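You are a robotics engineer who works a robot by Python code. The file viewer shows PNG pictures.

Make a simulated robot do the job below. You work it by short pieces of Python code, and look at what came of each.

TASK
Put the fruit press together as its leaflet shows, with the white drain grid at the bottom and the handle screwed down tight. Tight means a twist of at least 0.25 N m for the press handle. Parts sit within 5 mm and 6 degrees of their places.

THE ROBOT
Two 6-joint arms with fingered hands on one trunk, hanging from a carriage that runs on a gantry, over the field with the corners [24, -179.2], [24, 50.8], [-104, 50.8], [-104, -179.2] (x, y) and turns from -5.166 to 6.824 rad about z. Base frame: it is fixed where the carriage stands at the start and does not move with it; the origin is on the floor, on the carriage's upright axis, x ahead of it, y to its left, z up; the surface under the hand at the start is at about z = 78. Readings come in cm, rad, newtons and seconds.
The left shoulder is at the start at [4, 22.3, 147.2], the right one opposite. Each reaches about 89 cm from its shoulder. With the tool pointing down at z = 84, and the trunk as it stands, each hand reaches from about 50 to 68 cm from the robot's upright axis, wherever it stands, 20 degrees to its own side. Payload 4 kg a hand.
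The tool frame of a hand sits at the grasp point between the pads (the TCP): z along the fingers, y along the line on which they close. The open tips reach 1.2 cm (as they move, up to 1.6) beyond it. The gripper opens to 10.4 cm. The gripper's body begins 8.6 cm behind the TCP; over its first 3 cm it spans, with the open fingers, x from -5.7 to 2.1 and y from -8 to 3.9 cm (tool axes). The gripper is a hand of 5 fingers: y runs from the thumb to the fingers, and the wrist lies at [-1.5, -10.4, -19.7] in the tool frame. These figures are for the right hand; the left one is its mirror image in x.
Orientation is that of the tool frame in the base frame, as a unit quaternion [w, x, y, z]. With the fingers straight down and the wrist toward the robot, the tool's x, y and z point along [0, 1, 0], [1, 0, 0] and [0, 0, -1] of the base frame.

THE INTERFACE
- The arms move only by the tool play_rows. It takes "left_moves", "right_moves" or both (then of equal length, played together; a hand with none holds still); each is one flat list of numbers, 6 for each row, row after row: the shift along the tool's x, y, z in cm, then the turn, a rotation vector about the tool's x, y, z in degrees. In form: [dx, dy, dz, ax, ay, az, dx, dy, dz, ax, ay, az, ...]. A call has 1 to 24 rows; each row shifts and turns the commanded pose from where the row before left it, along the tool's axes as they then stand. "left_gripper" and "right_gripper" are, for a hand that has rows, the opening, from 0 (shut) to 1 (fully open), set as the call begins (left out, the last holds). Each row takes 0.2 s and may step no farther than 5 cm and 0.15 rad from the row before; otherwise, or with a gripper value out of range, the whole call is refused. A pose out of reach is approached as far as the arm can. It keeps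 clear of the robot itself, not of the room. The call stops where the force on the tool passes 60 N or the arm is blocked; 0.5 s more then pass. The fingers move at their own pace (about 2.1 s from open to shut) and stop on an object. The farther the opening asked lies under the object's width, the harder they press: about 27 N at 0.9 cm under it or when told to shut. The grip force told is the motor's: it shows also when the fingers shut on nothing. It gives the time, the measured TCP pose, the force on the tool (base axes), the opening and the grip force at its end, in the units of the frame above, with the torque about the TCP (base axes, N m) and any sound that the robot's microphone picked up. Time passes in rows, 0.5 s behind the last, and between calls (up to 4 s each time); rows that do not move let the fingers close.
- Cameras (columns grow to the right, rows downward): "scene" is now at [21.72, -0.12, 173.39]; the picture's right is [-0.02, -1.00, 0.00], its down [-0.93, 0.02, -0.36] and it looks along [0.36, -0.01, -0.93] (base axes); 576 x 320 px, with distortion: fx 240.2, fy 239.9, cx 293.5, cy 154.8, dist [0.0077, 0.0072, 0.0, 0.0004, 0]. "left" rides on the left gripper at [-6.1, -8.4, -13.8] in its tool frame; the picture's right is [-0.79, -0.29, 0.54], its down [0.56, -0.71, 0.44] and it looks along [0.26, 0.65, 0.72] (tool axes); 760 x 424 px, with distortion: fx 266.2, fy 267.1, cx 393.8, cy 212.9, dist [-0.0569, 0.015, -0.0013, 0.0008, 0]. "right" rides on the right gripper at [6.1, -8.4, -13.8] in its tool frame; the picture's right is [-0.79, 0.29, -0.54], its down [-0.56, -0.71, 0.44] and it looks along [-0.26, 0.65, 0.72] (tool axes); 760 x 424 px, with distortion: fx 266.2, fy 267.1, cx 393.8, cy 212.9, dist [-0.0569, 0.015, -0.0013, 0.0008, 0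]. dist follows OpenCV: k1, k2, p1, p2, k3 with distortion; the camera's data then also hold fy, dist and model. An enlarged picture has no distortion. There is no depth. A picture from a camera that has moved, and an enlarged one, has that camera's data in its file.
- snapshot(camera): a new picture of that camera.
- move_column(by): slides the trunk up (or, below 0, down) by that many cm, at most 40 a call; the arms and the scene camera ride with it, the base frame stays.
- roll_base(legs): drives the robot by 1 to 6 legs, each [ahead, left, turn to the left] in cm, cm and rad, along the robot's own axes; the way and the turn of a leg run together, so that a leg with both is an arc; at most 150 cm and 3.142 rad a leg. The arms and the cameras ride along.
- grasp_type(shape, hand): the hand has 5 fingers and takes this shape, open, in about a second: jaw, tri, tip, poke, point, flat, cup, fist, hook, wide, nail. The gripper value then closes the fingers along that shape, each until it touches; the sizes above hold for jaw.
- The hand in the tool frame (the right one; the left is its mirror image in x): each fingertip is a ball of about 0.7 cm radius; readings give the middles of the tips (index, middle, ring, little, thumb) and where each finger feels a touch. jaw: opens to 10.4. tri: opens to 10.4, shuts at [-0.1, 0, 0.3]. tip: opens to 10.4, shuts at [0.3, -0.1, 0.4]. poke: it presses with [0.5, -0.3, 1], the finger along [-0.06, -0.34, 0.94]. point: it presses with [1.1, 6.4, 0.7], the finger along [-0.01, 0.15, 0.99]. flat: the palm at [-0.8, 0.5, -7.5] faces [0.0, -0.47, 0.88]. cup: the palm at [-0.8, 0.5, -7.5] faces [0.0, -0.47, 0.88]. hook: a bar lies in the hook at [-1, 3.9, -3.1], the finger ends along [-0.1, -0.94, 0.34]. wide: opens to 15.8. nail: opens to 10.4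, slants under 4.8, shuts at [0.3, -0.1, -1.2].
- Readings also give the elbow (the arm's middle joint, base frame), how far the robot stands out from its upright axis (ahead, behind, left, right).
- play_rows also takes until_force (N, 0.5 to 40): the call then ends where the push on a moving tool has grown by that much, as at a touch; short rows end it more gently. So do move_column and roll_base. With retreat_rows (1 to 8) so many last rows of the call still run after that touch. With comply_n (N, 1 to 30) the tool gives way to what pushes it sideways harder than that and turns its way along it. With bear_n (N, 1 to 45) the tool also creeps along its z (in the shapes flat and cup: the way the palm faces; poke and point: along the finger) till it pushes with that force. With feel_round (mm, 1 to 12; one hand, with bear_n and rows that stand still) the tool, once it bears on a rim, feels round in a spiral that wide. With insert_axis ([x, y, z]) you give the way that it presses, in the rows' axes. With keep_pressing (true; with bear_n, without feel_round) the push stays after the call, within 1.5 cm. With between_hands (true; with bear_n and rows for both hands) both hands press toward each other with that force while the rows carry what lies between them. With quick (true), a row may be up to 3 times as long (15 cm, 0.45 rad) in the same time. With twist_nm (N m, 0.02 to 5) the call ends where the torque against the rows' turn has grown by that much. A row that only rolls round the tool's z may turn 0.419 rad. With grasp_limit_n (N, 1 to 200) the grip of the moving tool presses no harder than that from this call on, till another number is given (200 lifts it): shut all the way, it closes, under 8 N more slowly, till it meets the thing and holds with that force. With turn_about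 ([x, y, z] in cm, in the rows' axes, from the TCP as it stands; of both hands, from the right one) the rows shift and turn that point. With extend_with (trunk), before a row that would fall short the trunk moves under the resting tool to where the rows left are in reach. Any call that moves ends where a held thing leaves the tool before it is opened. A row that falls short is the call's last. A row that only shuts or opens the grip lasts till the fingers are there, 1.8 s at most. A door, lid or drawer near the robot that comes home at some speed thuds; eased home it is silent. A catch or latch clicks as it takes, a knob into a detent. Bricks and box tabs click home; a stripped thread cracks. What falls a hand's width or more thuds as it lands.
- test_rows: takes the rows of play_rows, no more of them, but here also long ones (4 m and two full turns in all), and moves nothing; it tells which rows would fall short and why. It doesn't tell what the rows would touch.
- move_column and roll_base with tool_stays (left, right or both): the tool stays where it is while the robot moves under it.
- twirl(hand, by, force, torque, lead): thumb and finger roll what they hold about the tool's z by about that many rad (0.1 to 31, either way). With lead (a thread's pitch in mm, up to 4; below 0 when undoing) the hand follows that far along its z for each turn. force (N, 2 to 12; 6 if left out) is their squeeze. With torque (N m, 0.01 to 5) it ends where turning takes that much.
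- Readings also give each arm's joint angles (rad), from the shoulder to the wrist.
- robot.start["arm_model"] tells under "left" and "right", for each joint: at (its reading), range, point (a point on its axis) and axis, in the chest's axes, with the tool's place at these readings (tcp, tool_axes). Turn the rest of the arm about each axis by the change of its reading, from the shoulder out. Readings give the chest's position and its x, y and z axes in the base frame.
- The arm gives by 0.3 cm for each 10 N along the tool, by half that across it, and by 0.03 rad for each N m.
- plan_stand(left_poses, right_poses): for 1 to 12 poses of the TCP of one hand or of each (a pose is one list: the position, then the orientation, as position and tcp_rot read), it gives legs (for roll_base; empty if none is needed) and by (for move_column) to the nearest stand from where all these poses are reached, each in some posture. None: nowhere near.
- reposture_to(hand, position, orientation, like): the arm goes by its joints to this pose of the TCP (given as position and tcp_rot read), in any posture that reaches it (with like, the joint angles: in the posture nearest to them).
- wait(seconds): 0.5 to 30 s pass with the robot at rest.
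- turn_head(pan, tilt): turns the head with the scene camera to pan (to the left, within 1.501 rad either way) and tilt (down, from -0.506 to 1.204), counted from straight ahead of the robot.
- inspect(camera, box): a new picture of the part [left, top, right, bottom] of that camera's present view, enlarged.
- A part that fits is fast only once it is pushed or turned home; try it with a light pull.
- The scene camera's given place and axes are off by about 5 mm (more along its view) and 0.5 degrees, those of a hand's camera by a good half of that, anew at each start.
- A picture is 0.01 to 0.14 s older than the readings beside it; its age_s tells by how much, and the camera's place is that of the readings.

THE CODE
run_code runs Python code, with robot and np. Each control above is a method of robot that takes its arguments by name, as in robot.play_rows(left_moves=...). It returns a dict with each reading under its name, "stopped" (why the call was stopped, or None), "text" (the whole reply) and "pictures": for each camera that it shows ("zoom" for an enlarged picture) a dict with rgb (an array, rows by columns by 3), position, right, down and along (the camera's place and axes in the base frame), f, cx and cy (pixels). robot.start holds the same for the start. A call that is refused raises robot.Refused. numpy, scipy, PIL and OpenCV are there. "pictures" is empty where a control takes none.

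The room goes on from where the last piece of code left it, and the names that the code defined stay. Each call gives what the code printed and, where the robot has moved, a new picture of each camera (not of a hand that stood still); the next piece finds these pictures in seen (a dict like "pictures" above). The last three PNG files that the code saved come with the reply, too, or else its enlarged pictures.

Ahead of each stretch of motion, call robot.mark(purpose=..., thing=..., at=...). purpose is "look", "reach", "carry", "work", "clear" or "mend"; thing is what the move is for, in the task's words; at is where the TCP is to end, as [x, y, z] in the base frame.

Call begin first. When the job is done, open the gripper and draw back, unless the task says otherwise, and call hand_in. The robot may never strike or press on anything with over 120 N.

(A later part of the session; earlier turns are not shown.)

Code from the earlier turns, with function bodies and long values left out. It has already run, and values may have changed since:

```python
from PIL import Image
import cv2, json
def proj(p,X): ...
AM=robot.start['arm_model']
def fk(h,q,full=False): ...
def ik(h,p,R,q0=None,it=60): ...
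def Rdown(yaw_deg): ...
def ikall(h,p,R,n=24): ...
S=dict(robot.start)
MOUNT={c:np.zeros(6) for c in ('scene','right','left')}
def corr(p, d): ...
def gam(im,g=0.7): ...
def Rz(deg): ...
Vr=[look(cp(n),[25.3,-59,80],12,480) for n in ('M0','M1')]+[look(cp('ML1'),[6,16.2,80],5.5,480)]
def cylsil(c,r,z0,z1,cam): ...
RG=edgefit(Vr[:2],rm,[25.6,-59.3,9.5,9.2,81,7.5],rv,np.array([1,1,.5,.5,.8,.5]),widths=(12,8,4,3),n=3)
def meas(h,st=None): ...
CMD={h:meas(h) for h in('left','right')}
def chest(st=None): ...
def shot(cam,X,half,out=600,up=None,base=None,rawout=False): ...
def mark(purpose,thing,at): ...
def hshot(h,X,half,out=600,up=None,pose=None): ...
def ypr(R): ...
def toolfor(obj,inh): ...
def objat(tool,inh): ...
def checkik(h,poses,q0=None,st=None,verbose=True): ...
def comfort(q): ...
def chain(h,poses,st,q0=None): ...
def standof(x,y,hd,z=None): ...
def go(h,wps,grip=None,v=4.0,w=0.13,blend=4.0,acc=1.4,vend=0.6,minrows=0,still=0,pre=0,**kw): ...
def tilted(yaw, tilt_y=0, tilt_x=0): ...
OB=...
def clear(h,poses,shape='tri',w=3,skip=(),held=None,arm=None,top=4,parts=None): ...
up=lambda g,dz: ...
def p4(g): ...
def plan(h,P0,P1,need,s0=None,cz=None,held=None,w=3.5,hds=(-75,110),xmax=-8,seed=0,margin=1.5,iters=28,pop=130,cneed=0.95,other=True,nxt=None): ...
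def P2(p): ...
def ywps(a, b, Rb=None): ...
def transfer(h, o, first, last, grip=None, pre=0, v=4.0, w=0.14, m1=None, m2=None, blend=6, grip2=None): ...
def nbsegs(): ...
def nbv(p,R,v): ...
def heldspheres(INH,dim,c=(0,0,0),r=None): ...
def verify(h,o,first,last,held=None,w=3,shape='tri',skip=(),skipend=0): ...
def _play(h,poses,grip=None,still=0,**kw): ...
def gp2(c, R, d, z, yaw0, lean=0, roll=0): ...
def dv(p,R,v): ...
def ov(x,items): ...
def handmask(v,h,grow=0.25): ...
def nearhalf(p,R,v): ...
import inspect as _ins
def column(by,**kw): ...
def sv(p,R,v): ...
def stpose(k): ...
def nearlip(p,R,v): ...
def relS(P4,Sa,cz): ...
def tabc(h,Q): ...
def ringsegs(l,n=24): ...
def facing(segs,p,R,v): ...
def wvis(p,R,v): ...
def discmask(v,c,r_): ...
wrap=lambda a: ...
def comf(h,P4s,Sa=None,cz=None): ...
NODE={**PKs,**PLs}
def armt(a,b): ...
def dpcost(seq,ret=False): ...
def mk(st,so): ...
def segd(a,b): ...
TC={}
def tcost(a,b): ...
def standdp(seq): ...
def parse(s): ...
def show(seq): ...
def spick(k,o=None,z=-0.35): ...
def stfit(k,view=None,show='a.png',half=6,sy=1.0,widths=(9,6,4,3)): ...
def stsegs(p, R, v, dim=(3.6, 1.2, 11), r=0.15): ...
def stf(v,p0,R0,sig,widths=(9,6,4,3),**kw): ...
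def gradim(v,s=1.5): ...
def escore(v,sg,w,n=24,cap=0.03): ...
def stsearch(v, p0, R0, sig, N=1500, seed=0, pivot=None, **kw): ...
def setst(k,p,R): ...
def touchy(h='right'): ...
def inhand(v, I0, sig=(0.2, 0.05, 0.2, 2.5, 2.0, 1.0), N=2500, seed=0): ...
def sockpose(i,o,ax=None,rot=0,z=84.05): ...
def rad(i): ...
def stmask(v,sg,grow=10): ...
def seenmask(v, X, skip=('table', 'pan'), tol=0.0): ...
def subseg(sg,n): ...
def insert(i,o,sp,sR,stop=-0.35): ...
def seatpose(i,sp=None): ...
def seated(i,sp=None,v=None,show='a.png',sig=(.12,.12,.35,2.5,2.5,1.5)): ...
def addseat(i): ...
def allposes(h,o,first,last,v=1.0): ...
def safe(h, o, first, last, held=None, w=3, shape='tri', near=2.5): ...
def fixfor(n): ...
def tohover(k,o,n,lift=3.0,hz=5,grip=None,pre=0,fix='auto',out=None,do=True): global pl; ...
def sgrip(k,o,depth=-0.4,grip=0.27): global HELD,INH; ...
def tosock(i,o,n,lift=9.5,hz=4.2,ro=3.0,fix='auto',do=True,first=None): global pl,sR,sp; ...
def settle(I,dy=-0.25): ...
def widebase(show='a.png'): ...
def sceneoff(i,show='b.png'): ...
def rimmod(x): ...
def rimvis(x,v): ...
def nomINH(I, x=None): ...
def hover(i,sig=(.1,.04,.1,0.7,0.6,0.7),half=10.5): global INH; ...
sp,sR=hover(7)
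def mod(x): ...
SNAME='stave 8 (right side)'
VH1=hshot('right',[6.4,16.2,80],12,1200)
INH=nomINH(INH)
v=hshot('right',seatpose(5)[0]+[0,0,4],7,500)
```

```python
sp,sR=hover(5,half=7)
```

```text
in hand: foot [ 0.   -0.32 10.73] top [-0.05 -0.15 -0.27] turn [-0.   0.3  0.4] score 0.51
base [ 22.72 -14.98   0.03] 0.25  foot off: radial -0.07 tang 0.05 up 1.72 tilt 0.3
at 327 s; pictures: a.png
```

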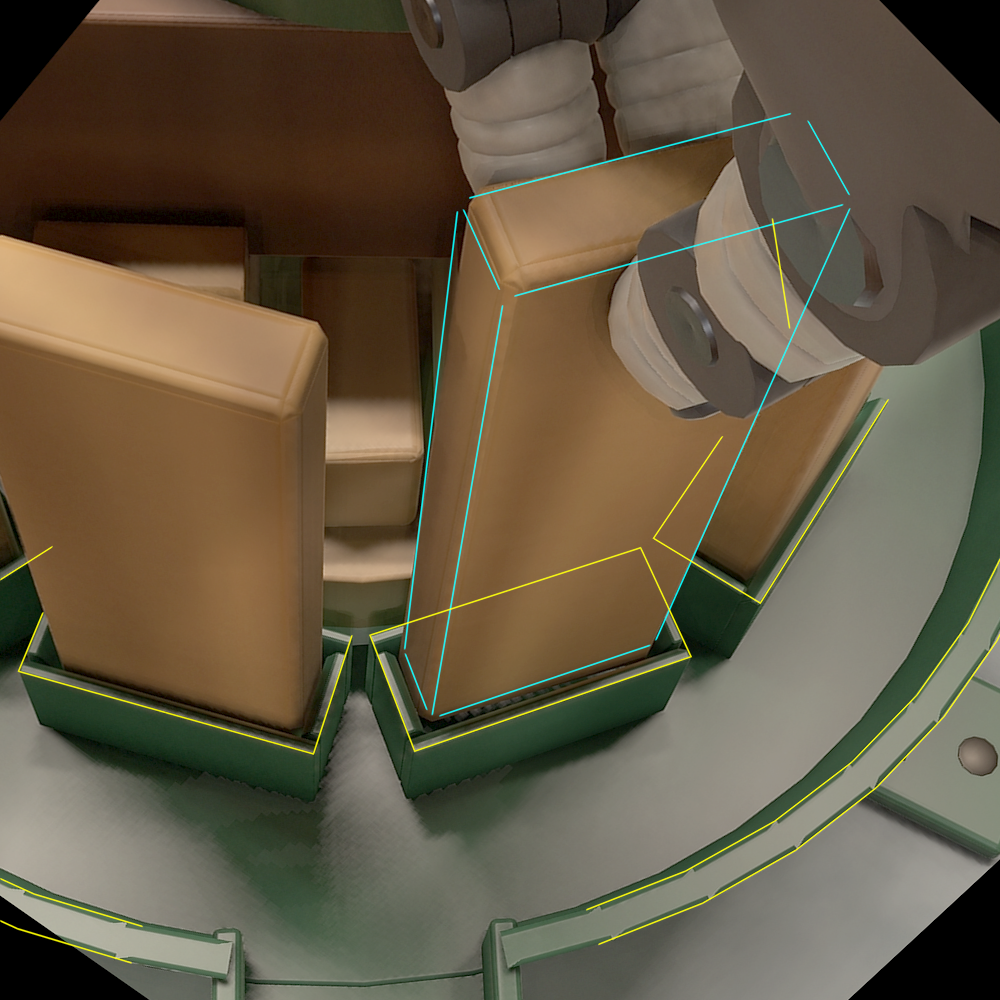

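```python
c0=CMD['right']; mark('carry',SNAME,c0[0]-[0,0,1.75])
r=go('right',[(c0[0]+[-0.04,0,-2.1],c0[1])],v=0.5,vend=0.3,until_force=3.5); print(objat(meas('right'),INH)[0])
```

```text
[r t=328.3] p=[ 15.21 -17.38  94.93] err=[-0.07  0.01  0.5 ] rot=[ 0. -0. -0.] yaw=18.4 F=[0.5, 0.2, 0.7] T=[-0.01, 0.0, 0.06] w=0.68 gf=13.7 STOP: STOP  5 (right hand): the force on the tool changed by as much as was asked touch [[0.62, 0.4, 0.27], [-1.0, 0.49, 0.39], None, None, [-0.14, -0.78, 0.32]]
[ 15.139 -17.489  84.199]
at 328 s; pictures: scene, right
```

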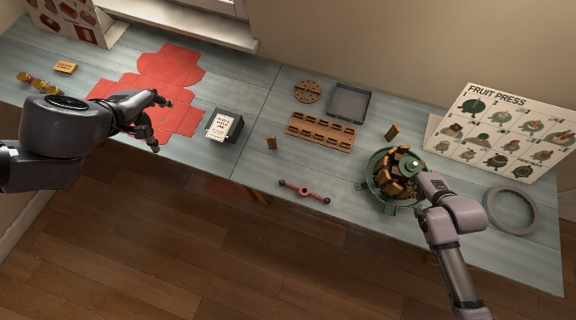

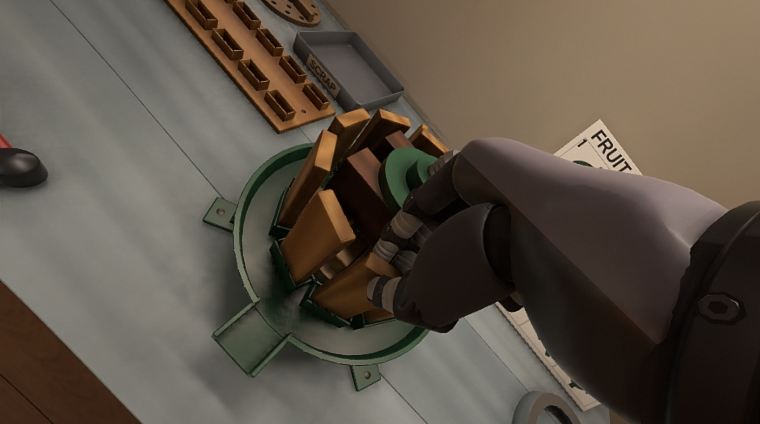

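```python
NODE['start']=(p4(CMD['right']),None,None); TC={k:v for k,v in TC.items() if k[0]!='start'}
for s_ in ('F0>342i E0>306i','F0>306i E0>342i','E0>306i F0>342i','E0>342i F0>306i'):
    c,st=standdp(parse(s_)); print(s_,round(c,1),[tuple(s) for s in np.array(st).astype(int).tolist()])
addseat(5); SNAME='stave 9 (right side)'
gS=spick('F',0); c0=CMD['right']
pl=plan('right',p4(up(c0,3.2)),p4(up(gS,8)),[p4(gS),p4(up(gS,9))],cneed=1.0,w=2,nxt=np.array([-20,6,12.]))
```

```text
F0>342i E0>306i 18.7 [(-32, 26, 44), (-20, 6, 12), (-20, 6, 12), (-20, 6, 12)]
F0>306i E0>342i 21.3 [(-32, 26, 44), (-23, 18, 12), (-23, 18, 12), (-23, 18, 12)]
E0>306i F0>342i 24.1 [(-26, 10, 20), (-26, 10, 20), (-38, 10, 60), (-32, -6, 28)]
E0>342i F0>306i 25.5 [(-26, 10, 20), (-26, 10, 20), (-41, 26, 52), (-38, 18, 28)]
free stand [-35.   29.6  40.9] M [ 15.3 -17.   98.1  17.9] -> [20.3 26.1 98.1 38.7] {'cost': 9.31, 'pen': 0.0, 'L': 52.82, 'd': 1.58, 'cn': 1.77, 'cf': 1.8} [('first', 9.3), ('last', 9.9), ('stay', 201.7)]
at 328 s; pictures: none, as the robot has not moved
```

```python
tohover('F',0,16,lift=4.0,grip=0.18,pre=2,hz=5.5,fix=np.array([-33,27,43.]),out=np.array([-0.3,0,0]))
v=shot('scene',seatpose(5)[0]+[0,0,6],8,500)
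if v is not None: Image.fromarray(gam(v['rgb'],.6)).save('b.png')
```

```text
first stand [-33.  27.  43.] M [ 14.9 -17.4  98.9  18.4] -> [22.2 25.1 98.9 41.3] {'cost': 8.62, 'pen': 0.0, 'L': 53.55, 'd': 2.0, 'cn': 1.55, 'cf': 1.55} [('free', 9.4), ('last', 15.7)]
ik err 0.00 margin 0.39 way [('rod', (1.98, 'middle', [16.0, -14.0, 99.0])), ('washer', (2.17, 'middle', [16.0, -14.0, 99.0])), ('s198', (2.68, 'thumb', [16.0, -16.0, 99.0]))] ends [('s198', (0.0, 'thumb', [15.0, -17.0, 96.0])), ('washer', (0.82, 'middle', [15.0, -17.0, 96.0])), ('blkN', (1.0, 'middle', [15.0, -17.0, 96.0]))]
[r t=330.6] p=[ 14.74 -17.53  98.83] err=[-0.17 -0.15 -0.1 ] rot=[ 0. -0. -0.] yaw=18.4 F=[-0.5, 0.6, 0.1] T=[0.03, -0.05, -0.02] w=1.97 gf=0.1 
stand [-32.66  26.87  42.27] wanted [-33.  27.  43.] None {'left': array([-16.8 ,  82.69, 122.58]), 'right': array([22.5 , 24.15, 98.85])} []
[r t=334.9] p=[20.2  34.76 94.21] err=[ 0.02 -0.05 -0.04] rot=[-0.03  0.16  0.35] yaw=20.6 F=[-0.7, 0.0, -0.5] T=[0.03, 0.0, 0.02] w=1.97 gf=0.0 
stave F [20.3  34.74 78.13] -68.84 was [ 20.24  34.67 -69.74  89.15] 0.81
at 335 s; pictures: scene, right, left, a.png, b.png
```

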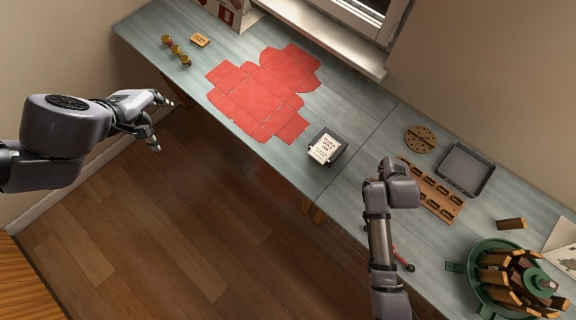

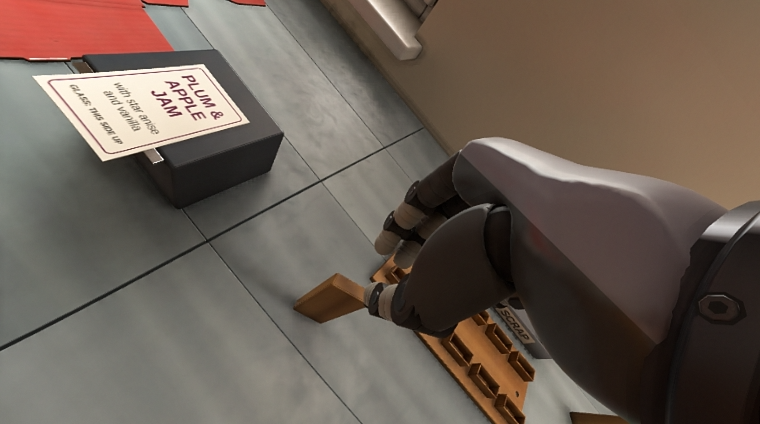

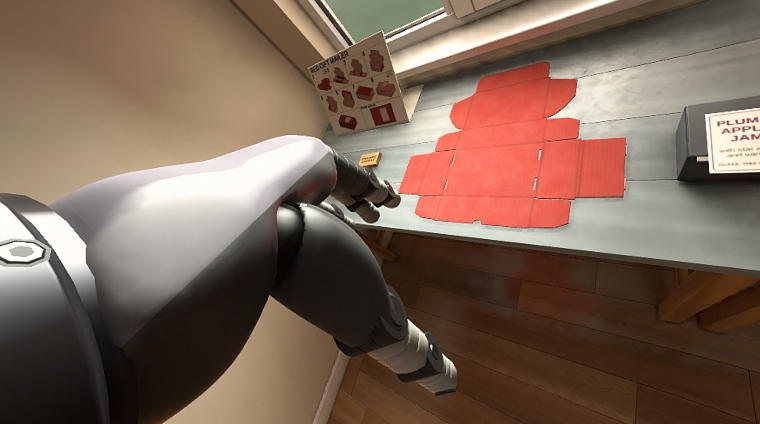

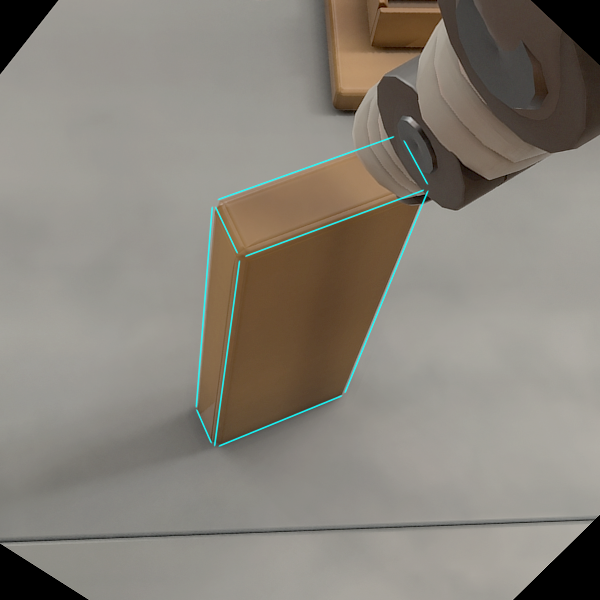

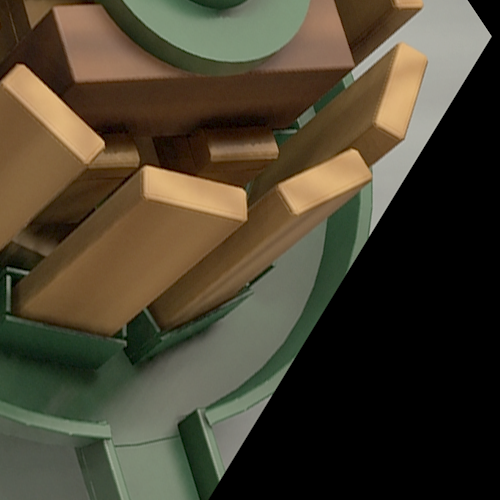

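```python
AX2=np.array([22.6,-15.16])
sgrip('F',0,depth=-0.4); INH=nomINH(INH); HELD=heldspheres(INH,[3.6,1.2,11],(0,0,5.5))
tosock(9,0,17,lift=6,hz=4.5,ro=4.5,fix=np.array([-20,6,12.]))
```

```text
[r t=336.2] p=[20.23 34.9  88.71] err=[-0.01  0.02 -0.02] rot=[-0.03  0.16 -0.22] yaw=20.9 F=[0.4, 0.1, 0.8] T=[-0.03, 0.0, -0.06] w=2.85 gf=0.1 
[r t=337.7] p=[20.2  34.89 88.7 ] err=[-0.04  0.   -0.02] rot=[ 0.14  0.11 -0.11] yaw=20.9 F=[0.1, -0.7, -0.4] T=[0.03, -0.05, 0.01] w=0.9 gf=14.4 touch [[0.69, 0.69, 0.41], [-0.99, 0.67, 0.34], None, None, [-0.03, -0.46, 0.23]]
in hand: foot [-0.1  -0.12 10.67] top [-0.06  0.1  -0.33] turn [ 1.2 -0.1  0.4] score 0.56
free stand [-20.   6.  12.] M [26.3 32.9 99.  13.1] -> [ 34.  -18.6  99.  -17.2] {'cost': 9.32, 'pen': 0.0, 'L': 60.9, 'd': 1.9, 'cn': 1.73, 'cf': 1.48} [('last', 9.3), ('first', 37.2)]
ik err 0.01 margin 0.37 way [('pan', (2.0, 'HELD', [33.0, -18.0, 99.0])), ('s18', (2.06, 'HELD', [34.0, -14.0, 99.0])), ('stE', (3.34, 'HELD', [35.0, -12.0, 99.0]))] ends [('table', (0.67, 'HELD', [20.0, 35.0, 90.0])), ('s18', (1.07, 'HELD', [30.0, -18.0, 98.0])), ('pan', (1.18, 'HELD', [30.0, -18.0, 98.0]))]
[r t=339.4] p=[26.32 32.82 98.83] err=[ 0.01 -0.04 -0.17] rot=[0.   0.   0.01] yaw=13.1 F=[-1.5, 0.3, -0.2] T=[0.05, -0.01, 0.0] w=0.92 gf=13.6 touch [[0.67, 0.77, 0.33], [-0.97, 0.73, 0.32], None, None, [0.06, -0.5, 0.33]]
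stand [-20.31   6.47  11.58] wanted [-20.   6.  12.] None {'left': array([ 21.89,  46.31, 122.54]), 'right': array([ 33.47, -18.63,  98.93])} ['right_touch: [[0.69, 0.67, 0.27], [-1.04, 0.65, 0.3], -, -, [-0.01, -0.51, 0.3]]']
[r t=343.2] p=[ 30.11 -17.38  97.99] err=[-0.06  0.18 -0.03] rot=[-0.19 -0.04 -0.14] yaw=-18.1 F=[-0.2, -0.3, -0.4] T=[-0.01, -0.02, 0.0] w=0.82 gf=14.3 touch [[0.7, 0.71, 0.36], [-1.03, 0.62, 0.43], None, None, [0.02, -0.47, 0.29]]
in hand: foot [ 0.06 -0.15 10.7 ] top [-0.07  0.1  -0.3 ] turn [0.4 0.7 0.2] score 0.55
base [ 22.48 -15.27  -0.04] 0.08  foot off: radial 0.04 tang 0.31 up 3.30 tilt 0.7
at 343 s; pictures: scene, right, left, a.png
```

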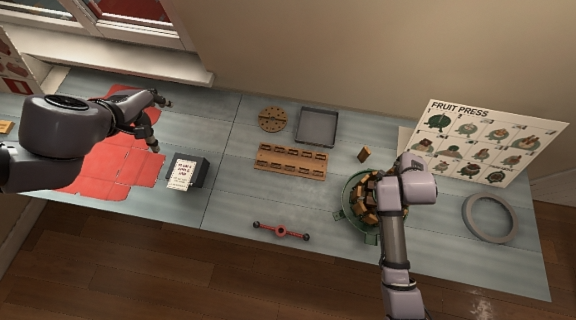

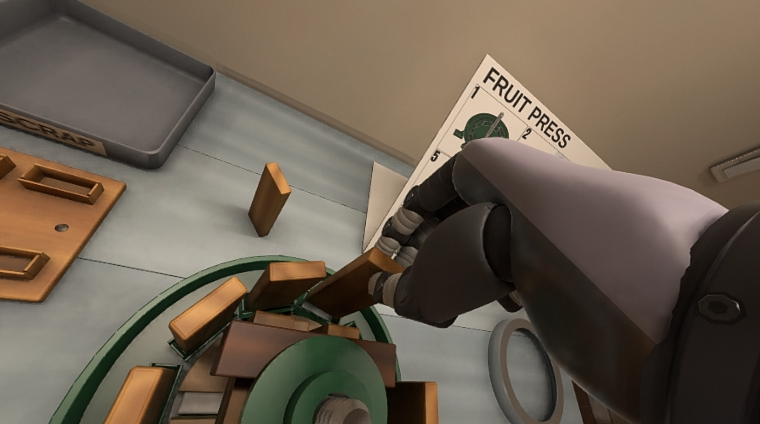

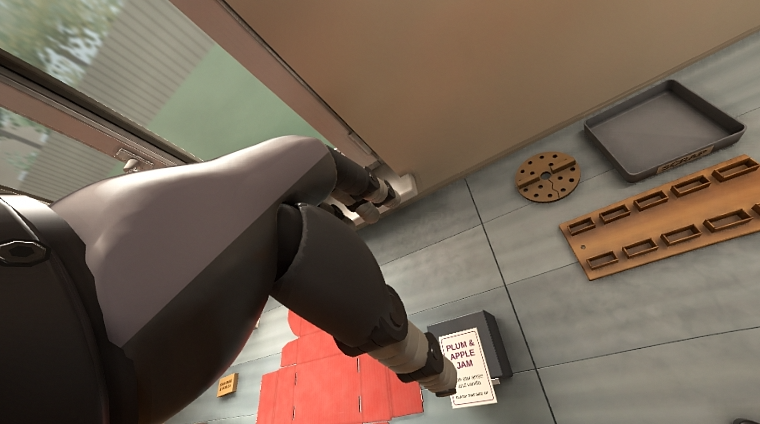

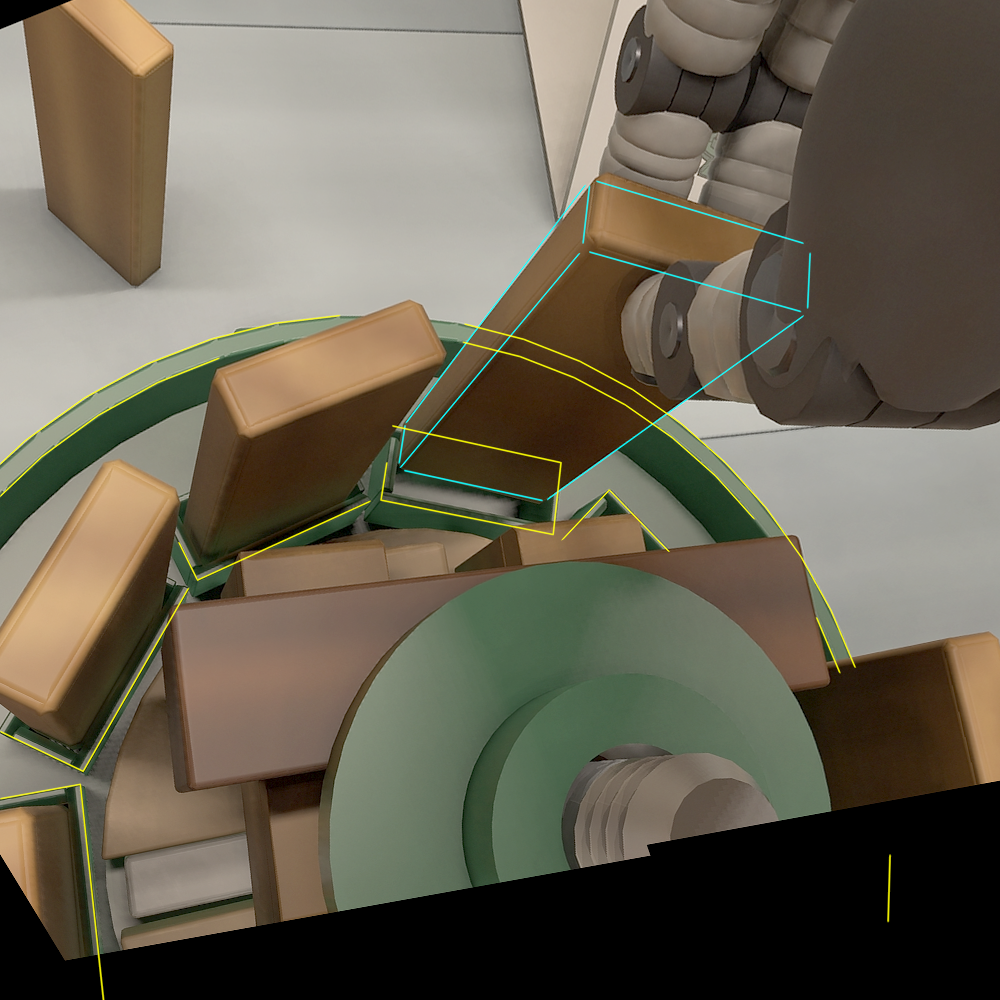

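```python
def insert(i,o,sp,sR,stop=-0.35,uf=3.2):
    tg=sockpose(i,o,sp,ypr(sR)[0],84.05+sp[2]*0.5); tS=toolfor(tg,INH); mark('carry',SNAME,up(tS,max(stop,0))[0])
    r=go('right',[up(tS,2.5),up(tS,stop)],v=0.55,blend=0.6,vend=0.3,until_force=uf)
    ob=objat(meas('right'),INH); print('foot',ob[0].round(2),'target',tg[0].round(2))
    return tS,r
tS,r=insert(9,0,sp,sR)
v=hshot('right',seatpose(9)[0]+[0,0,4],7,500); Image.fromarray(gam(v['rgb'],.6)).save('a.png')
```

```text
[r t=345.5] p=[ 30.04 -17.52  94.71] err=[0.07 0.11 0.33] rot=[-0.03  0.02  0.17] yaw=-17.6 F=[-0.3, 0.7, -0.4] T=[0.03, -0.03, 0.06] w=0.83 gf=14.6 STOP: STOP  7 (right hand): the force on the tool changed by as much as was asked touch [[0.77, 0.7, 0.34], [-0.98, 0.58, 0.31], None, None, [0.03, -0.54, 0.3]]
foot [ 30.11 -17.61  84.01] target [ 30.05 -17.72  84.03]
at 345 s; pictures: scene, right, a.png
```

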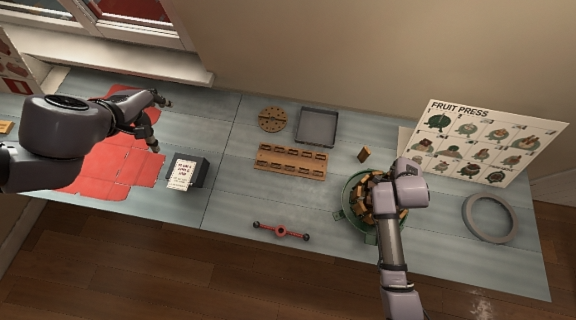

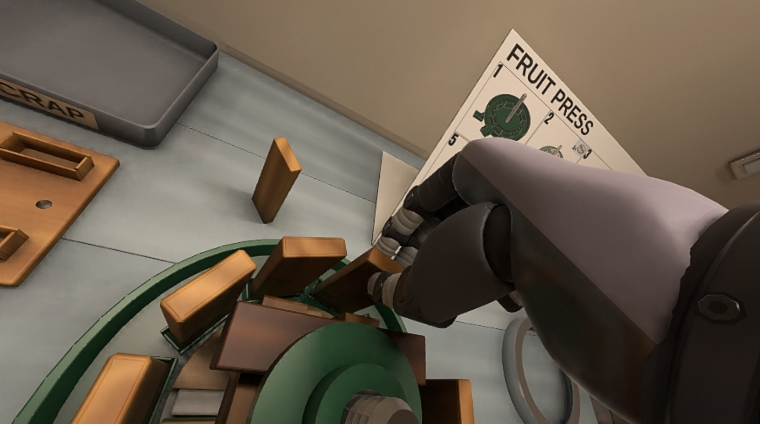

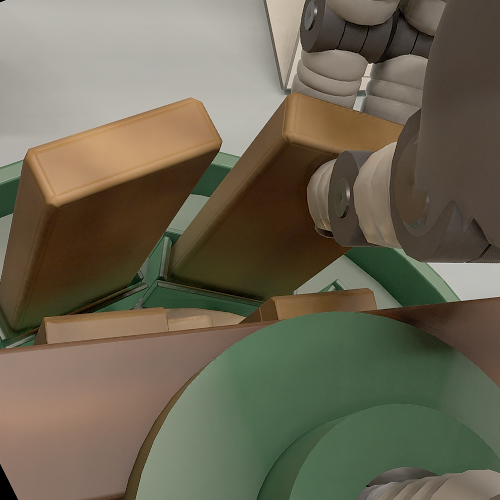

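```python
addseat(9); SNAME='stave 10 (right side)'
g=spick('E',0,-0.25); print(clear('right',[g],'tri',2.8,skip=('stE',),arm=(chest(),np.array(S['right_joint angles']))),chain('right',[g,up(g,10)],chest()))
tohover('E',0,18,lift=3.2,grip=0.18,pre=2,hz=5.5,fix=None)
```

```text
[('s18', (4.79, 'folded', 0)), ('s342', (5.51, 'folded', 0)), ('pan', (5.8, 'thumb', 0)), ('s54', (7.16, 'palm', 0))] [(array([ 0.405, -0.125,  0.   ,  0.855, -0.797, -1.09 ,  1.442]), np.float64(1.0987117031576106)), (array([ 0.373, -0.16 ,  0.   ,  1.239, -0.743, -1.354,  1.191]), np.float64(0.9595038786001944))]
stay stand [-20.3   6.4  11.6] M [ 30.3 -17.3  97.9 -18.5] -> [ 30.3 -17.3  97.9 -18.5] {'cost': 3.04, 'pen': 0.0, 'L': 13.0, 'd': 1.86, 'cn': 0.95, 'cf': 0.99} []
ik err 0.00 margin 0.25 way [('s18', (1.37, 'thumb', [33.0, -15.0, 98.0])), ('s342', (1.49, 'thumb', [32.0, -16.0, 98.0])), ('washer', (2.84, 'thumb', [31.0, -17.0, 98.0]))] ends [('s342', (0.17, 'index', [30.0, -18.0, 96.0])), ('washer', (0.7, 'thumb', [30.0, -18.0, 96.0])), ('blkF', (0.95, 'thumb', [30.0, -18.0, 96.0]))]
[r t=348.6] p=[ 40.69 -10.35  94.22] err=[-0.02 -0.17 -0.03] rot=[-0.04  0.11 -0.15] yaw=-50.8 F=[-0.1, 0.0, -0.8] T=[0.0, -0.02, -0.01] w=1.93 gf=0.1 
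stave E [ 40.75 -10.18  78.14] -140.45 was [  40.59  -10.27 -140.7    89.15] 0.83
at 349 s; pictures: scene, right, a.png
```

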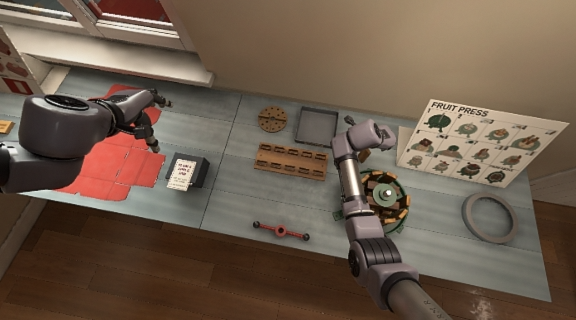

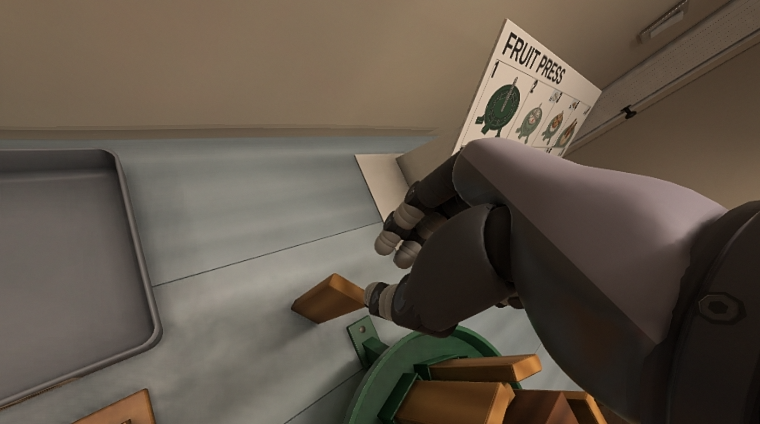

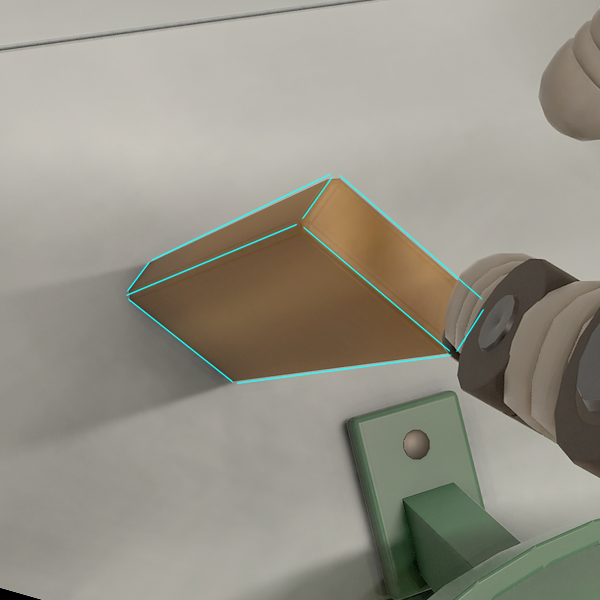

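```python
AX2=np.array([22.52,-15.24])
sgrip('E',0,depth=-0.22); INH=nomINH(INH); HELD=heldspheres(INH,[3.6,1.2,11],(0,0,5.5))
tosock(8,0,19,lift=8.5,hz=4.0,ro=4.0,fix=None)
```

```text
[r t=350.1] p=[40.76 -9.95 88.96] err=[-0.11  0.13  0.04] rot=[ 0.01 -0.36  0.07] yaw=-50.4 F=[0.8, 1.0, -0.6] T=[0.01, -0.04, 0.02] w=2.78 gf=0.0 
[r t=351.4] p=[40.77 -9.95 88.99] err=[-0.04  0.07  0.05] rot=[ 0.   -0.18  0.04] yaw=-50.4 F=[1.0, 0.5, 1.0] T=[0.05, 0.0, -0.01] w=0.73 gf=14.3 touch [[0.77, 0.58, 0.41], [-1.0, 0.58, 0.39], None, None, [-0.01, -0.7, 0.28]]
in hand: foot [-0.33 -0.06 10.85] top [-0.32 -0.07 -0.15] turn [-0.2  0.1 -0.1] score 0.57
stay stand [-20.3   6.4  11.6] M [ 34.6 -19.5  99.3 -50.6] -> [ 34.6 -19.5  99.3 -50.6] {'cost': 4.16, 'pen': 0.0, 'L': 18.61, 'd': 1.89, 'cn': 1.67, 'cf': 0.97} []
ik err 0.00 margin 0.25 way [('pan', (1.7, 'HELD', [29.0, -24.0, 99.0])), ('s342', (1.96, 'HELD', [34.0, -20.0, 99.0])), ('s270', (3.08, 'HELD', [29.0, -24.0, 99.0]))] ends [('table', (0.76, 'HELD', [41.0, -10.0, 90.0])), ('blkF', (0.89, 'HELD', [28.0, -22.0, 98.0])), ('s270', (1.17, 'HELD', [28.0, -22.0, 98.0]))]
[r t=354.3] p=[ 27.86 -21.56  98.15] err=[ 0.32  0.06 -0.05] rot=[ 0.05  0.44 -0.  ] yaw=-54.0 F=[-1.0, -0.5, 0.1] T=[0.0, 0.02, 0.01] w=0.77 gf=13.7 touch [[0.68, 0.6, 0.33], [-0.97, 0.53, 0.41], None, None, [0.0, -0.63, 0.3]]
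in hand: foot [-0.22 -0.12 10.84] top [-0.28 -0.01 -0.15] turn [-0.4  0.3  0.2] score 0.51
base [ 22.48 -15.19  -0.01] 0.02  foot off: radial 0.32 tang 0.21 up 3.29 tilt 0.3
at 354 s; pictures: scene, right, a.png
```

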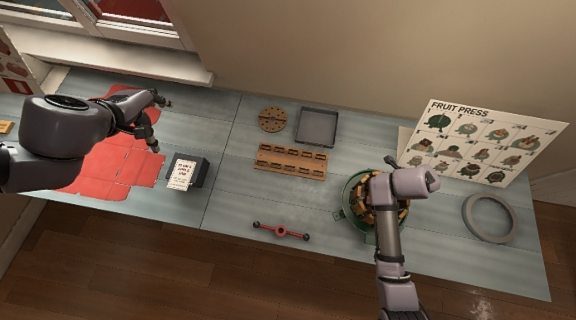

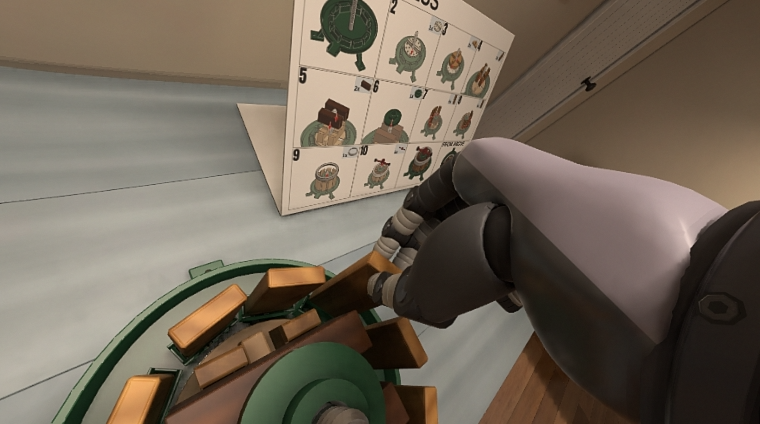

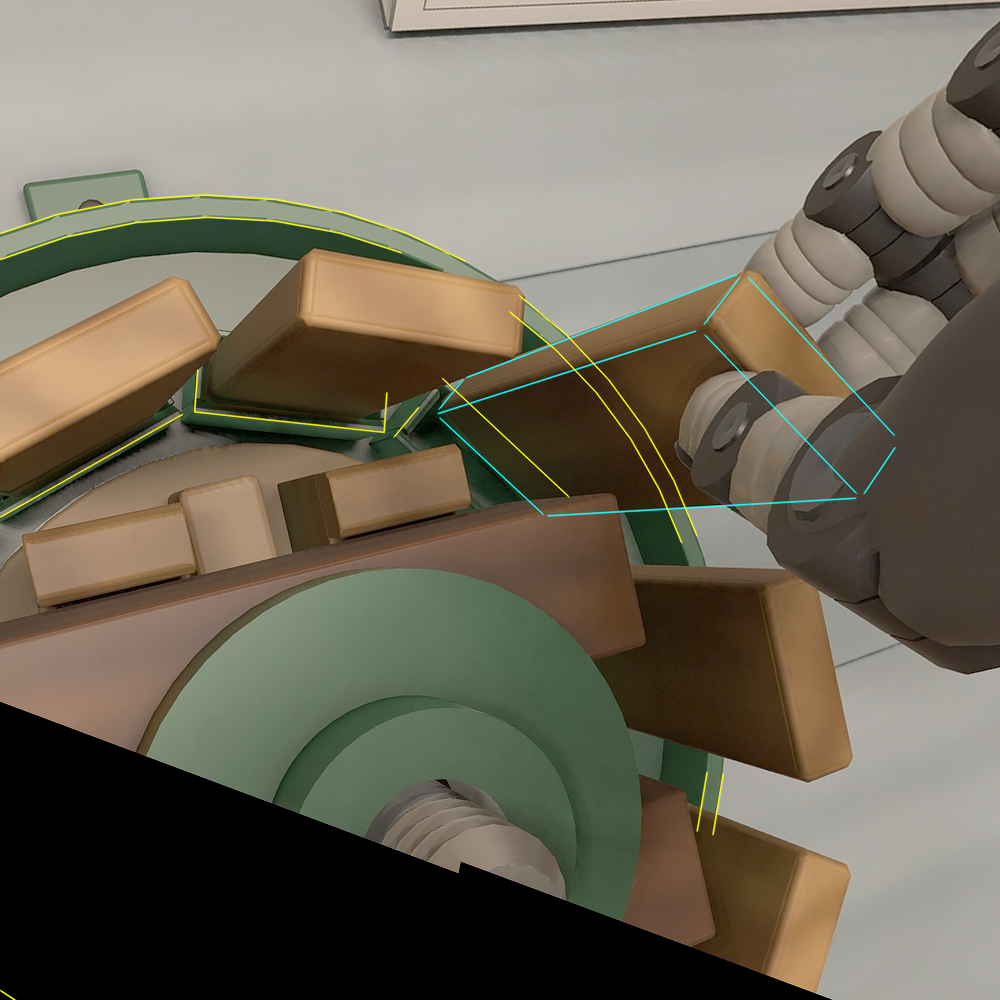

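```python
tS,r=insert(8,0,sp,sR,stop=1.12)
v=hshot('right',seatpose(8)[0]+[0,0,4],7,500); Image.fromarray(gam(v['rgb'],.6)).save('a.png')
Rl,cl_,hl=[c.cell_contents for c in OB['leaflet'].__closure__]
def leafview(cam,u0,u1,v0,v1,px=60):
    c=cl_+Rl[:,0]*(u0+u1)/2+Rl[:,1]*(v0+v1)/2; v=shot(cam,c,max(u1-u0,v1-v0)*0.6,1400)
    uu,vv=np.meshgrid(np.arange(u0,u1,1/px),np.arange(v0,v1,1/px)); X=cl_+uu[...,None]*Rl[:,0]+vv[...,None]*Rl[:,1]
    uv=proj(v,X).astype(np.float32); return cv2.remap(v['rgb'],uv[...,0],uv[...,1],cv2.INTER_CUBIC)
Image.fromarray(gam(leafview('scene',-21,21,3,15,38),.7)).save('b.png')
```

```text
[r t=355.7] p=[ 27.43 -21.54  95.89] err=[ 0.04 -0.07 -0.12] rot=[ 0.09 -0.11 -0.21] yaw=-54.0 F=[0.0, 0.0, 0.0] T=[0.01, 0.02, 0.01] w=0.77 gf=14.0 touch [[0.7, 0.6, 0.29], [-1.01, 0.6, 0.43], None, None, [-0.11, -0.57, 0.27]]
foot [ 27.22 -21.68  85.05] target [ 27.15 -21.62  84.04]
at 356 s; pictures: scene, right, a.png, b.png
```

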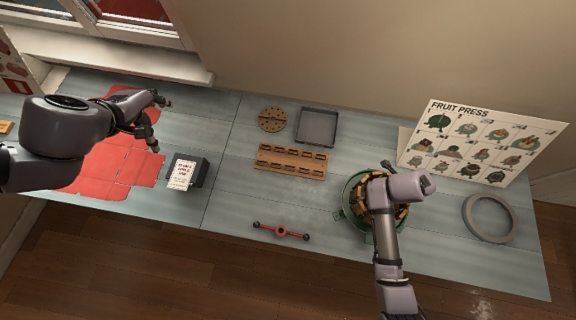

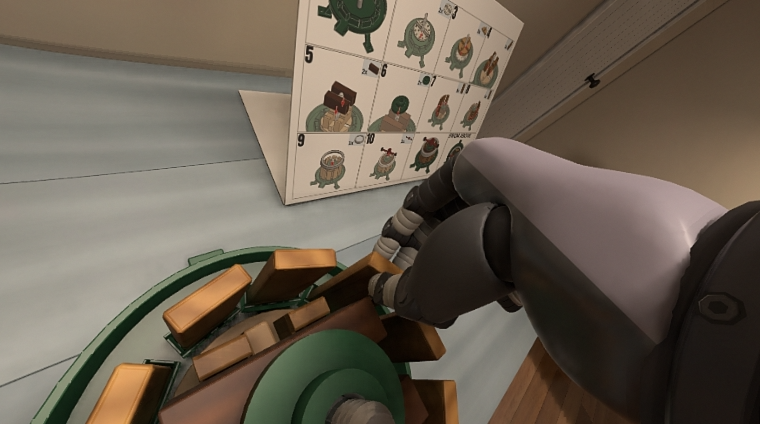

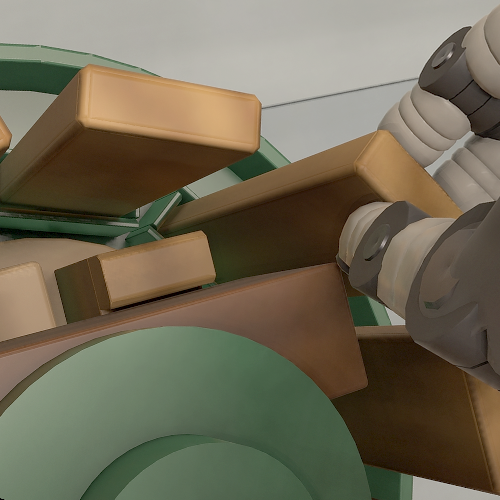

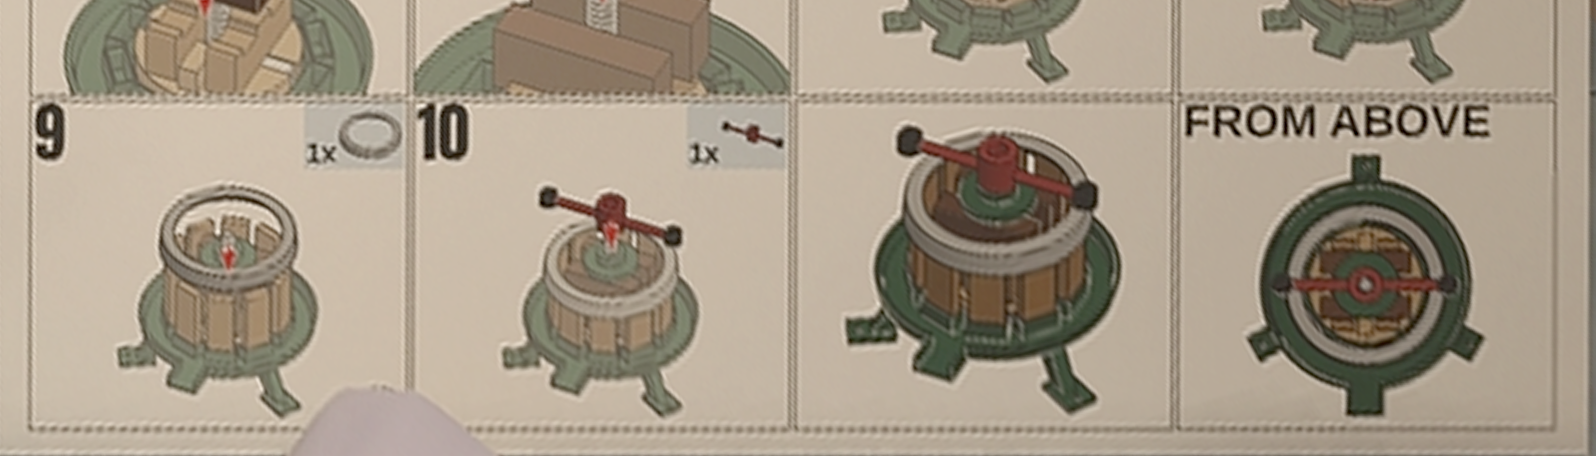

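```python
print(AM['left']['range'],AM['left']['at'],AM['right']['at']); print(RG)
qL=np.array(S['left_joint angles']); qR=np.array(S['right_joint angles'])
for dz in (-67,-58,-50):
  for roll in (0,12,25):
    row=[]
    for x in range(35,76,5):
        R=tilted(90,0,roll); q,e,mg=ik('right',np.array([x,-8.2,dz]),R,[0.3,0,0,1.2,0.7,-1.2,0.3],it=100)
        row.append('%d:%s'%(x,'--' if e>.1 else '%.1f/%.2f'%(comfort(q),mg)))
    print(dz,roll,*row)
```

```text
[[-1.15192, 2.96706], [-0.40143, 2.56563], [0.0, 0.0], [0.03491, 2.51327], [-2.86234, 2.86234], [-2.00713, 2.00713], [-3.00197, 3.00197]] [-0.66288, 2.34415, 0.0, 2.24467, 0.38188, -0.51993, 2.0265] [-0.76288, 2.04692, 0.0, 2.1005, 0.3187, -0.4756, 1.76697]
[ 26.218 -59.573   9.316   9.051  80.576   7.361]
-67 0 35:0.8/0.21 40:0.9/0.23 45:1.0/0.25 50:-- 55:-- 60:-- 65:-- 70:-- 75:--
-67 12 35:1.3/0.32 40:1.3/0.33 45:0.9/0.34 50:-- 55:-- 60:-- 65:-- 70:-- 75:--
-67 25 35:1.7/0.42 40:1.1/0.42 45:-- 50:-- 55:-- 60:-- 65:-- 70:-- 75:--
-58 0 35:0.6/0.14 40:0.7/0.18 45:0.8/0.21 50:0.9/0.23 55:0.9/0.26 60:-- 65:-- 70:-- 75:--
-58 12 35:1.2/0.29 40:1.2/0.30 45:1.3/0.32 50:1.3/0.33 55:0.1/0.29 60:-- 65:-- 70:-- 75:--
-58 25 35:1.7/0.42 40:1.7/0.42 45:1.7/0.42 50:1.2/0.42 55:-- 60:-- 65:-- 70:-- 75:--
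-50 0 35:0.3/0.07 40:0.5/0.12 45:0.7/0.17 50:0.8/0.20 55:0.9/0.23 60:0.9/0.26 65:-- 70:-- 75:--
-50 12 35:1.0/0.21 40:1.1/0.24 45:1.2/0.28 50:1.2/0.31 55:1.3/0.33 60:0.5/0.34 65:-- 70:-- 75:--
-50 25 35:1.7/0.35 40:1.7/0.35 45:1.7/0.36 50:1.7/0.39 55:1.5/0.42 60:-- 65:-- 70:-- 75:--
at 356 s; pictures: none, as the robot has not moved
```

```python
for dz in(-67,-50):
    for x in (40,):
        for q,mg in ikall('left',np.array([x,8.2,dz]),tilted(-90,0,12),n=60): print(dz,x,q.round(2),round(mg,2),'elbow',fk('left',q,True)[2][2].round(0))
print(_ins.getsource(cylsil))
vr=shot('scene',[26.2,-59.6,79.5],11,1000); Image.fromarray(gam(vr['rgb'],.7)).save('a.png')
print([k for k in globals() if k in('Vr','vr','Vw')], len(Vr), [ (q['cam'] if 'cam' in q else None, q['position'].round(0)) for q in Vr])
```

```text
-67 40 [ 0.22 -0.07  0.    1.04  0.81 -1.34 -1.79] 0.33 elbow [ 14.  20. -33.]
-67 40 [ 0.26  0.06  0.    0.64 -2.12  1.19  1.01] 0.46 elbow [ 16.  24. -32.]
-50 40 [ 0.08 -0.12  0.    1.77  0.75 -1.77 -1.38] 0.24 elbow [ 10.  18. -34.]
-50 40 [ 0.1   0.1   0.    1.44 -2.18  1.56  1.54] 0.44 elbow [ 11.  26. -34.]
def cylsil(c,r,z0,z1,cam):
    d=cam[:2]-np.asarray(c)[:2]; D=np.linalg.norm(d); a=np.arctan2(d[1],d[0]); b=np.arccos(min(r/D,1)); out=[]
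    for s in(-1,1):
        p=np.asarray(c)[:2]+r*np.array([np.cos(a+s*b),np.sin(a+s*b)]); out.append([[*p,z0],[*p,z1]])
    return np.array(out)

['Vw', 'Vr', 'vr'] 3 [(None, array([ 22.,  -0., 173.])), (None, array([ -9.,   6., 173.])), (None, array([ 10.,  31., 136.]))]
at 356 s; pictures: a.png
```

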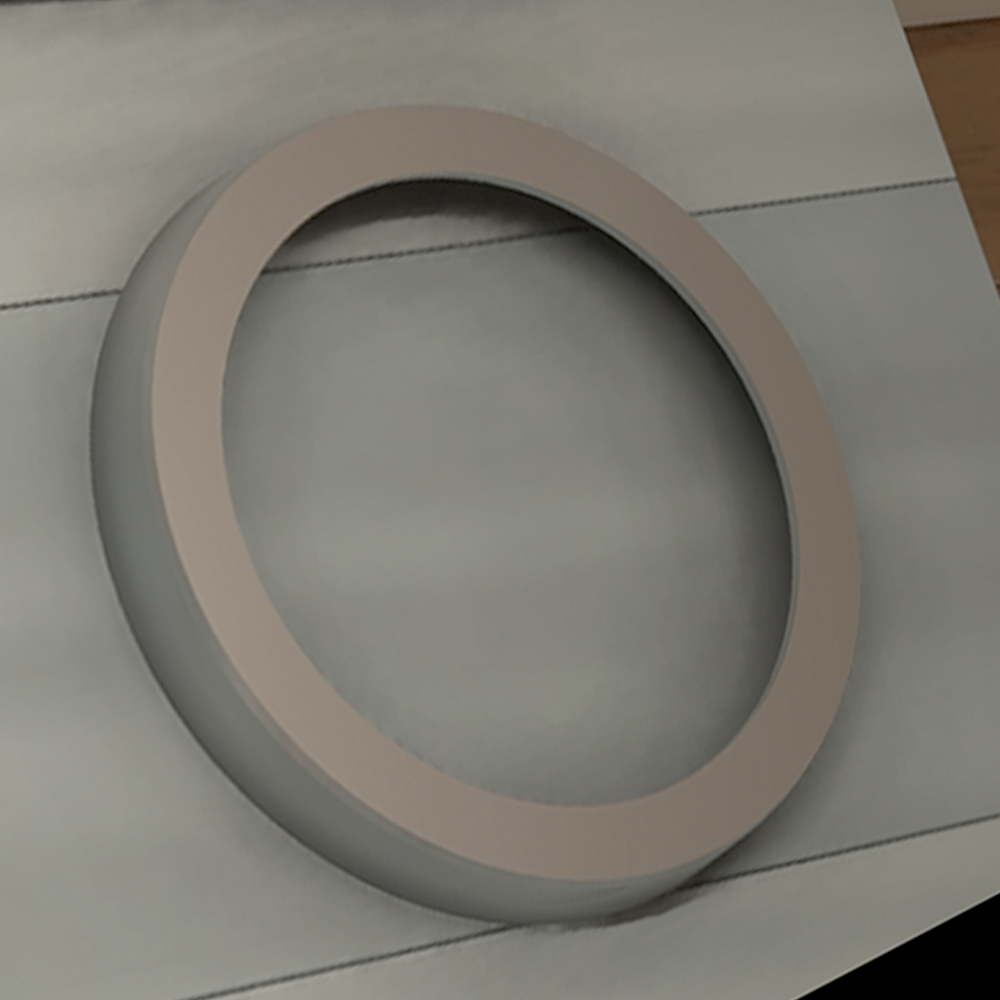

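```python
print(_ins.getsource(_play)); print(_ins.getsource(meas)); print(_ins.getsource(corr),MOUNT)
addseat(8)
RC=np.array([26.22,-59.57])
def ringtool(h,c,z,hd,roll=12,r_=8.3):
    s=1 if h=='right' else -1; yaw=hd+90*s; R=tilted(yaw,0,roll); ey=Rdown(yaw)[:,1]
    return np.r_[np.asarray(c)[:2]-r_*ey[:2],z]+0.12*s*R[:,0],R
HD=10.0; sPick=np.r_[RC-Rz(HD)[:2,:2]@[40,0],HD]; sPlace=np.r_[AX2-Rz(HD)[:2,:2]@[40,0],HD]; print(sPick,sPlace)
qRr=[0.22,-0.07,0,1.04,0.81,-1.34,-1.79]
for h in('left','right'):
    ps=[ringtool(h,RC,z,HD) for z in np.arange(80.2,102,2)]; st=standof(*sPick)
    q=ik(h,st[1].T@(ps[0][0]-st[0]),st[1].T@ps[0][1],qRr)[0]; checkik(h,ps,q,st); print(clear(h,ps,'tri',3.6,skip=('ring',),arm=(st,q)))
    ps=[ringtool(h,AX2,z,HD) for z in (100,98,96,95.1)]; st=standof(*sPlace); print(clear(h,ps,'tri',1.8,arm=(st,q),top=6))
```

```text
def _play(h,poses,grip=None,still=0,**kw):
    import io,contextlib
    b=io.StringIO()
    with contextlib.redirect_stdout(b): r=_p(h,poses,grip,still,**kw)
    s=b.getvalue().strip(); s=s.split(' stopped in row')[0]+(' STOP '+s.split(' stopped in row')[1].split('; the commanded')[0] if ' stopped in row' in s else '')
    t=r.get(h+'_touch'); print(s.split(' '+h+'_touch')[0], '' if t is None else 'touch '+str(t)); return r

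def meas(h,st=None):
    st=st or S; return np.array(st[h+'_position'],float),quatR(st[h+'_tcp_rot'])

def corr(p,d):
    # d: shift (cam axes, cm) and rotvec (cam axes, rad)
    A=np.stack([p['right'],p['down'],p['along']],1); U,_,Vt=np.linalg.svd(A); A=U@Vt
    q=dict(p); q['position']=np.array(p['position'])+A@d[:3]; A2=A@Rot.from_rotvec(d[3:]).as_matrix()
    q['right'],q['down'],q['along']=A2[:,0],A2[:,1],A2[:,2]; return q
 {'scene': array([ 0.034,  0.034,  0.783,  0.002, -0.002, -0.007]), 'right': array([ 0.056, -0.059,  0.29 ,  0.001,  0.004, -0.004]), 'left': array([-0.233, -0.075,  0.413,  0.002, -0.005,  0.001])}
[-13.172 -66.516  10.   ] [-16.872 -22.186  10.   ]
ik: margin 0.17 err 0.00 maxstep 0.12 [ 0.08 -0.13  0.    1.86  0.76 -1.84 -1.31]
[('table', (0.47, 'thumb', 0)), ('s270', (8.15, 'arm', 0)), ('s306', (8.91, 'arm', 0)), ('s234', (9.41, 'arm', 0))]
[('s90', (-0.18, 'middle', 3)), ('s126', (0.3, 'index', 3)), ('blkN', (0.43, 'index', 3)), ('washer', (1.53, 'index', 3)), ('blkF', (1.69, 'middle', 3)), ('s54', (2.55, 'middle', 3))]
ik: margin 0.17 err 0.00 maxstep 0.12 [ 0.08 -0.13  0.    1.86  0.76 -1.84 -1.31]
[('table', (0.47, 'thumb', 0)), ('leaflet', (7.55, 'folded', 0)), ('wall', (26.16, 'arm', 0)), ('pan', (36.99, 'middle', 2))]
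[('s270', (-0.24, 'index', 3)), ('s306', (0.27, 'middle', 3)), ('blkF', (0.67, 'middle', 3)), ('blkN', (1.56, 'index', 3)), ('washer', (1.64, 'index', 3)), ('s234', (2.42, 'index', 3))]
at 356 s; pictures: none, as the robot has not moved
```

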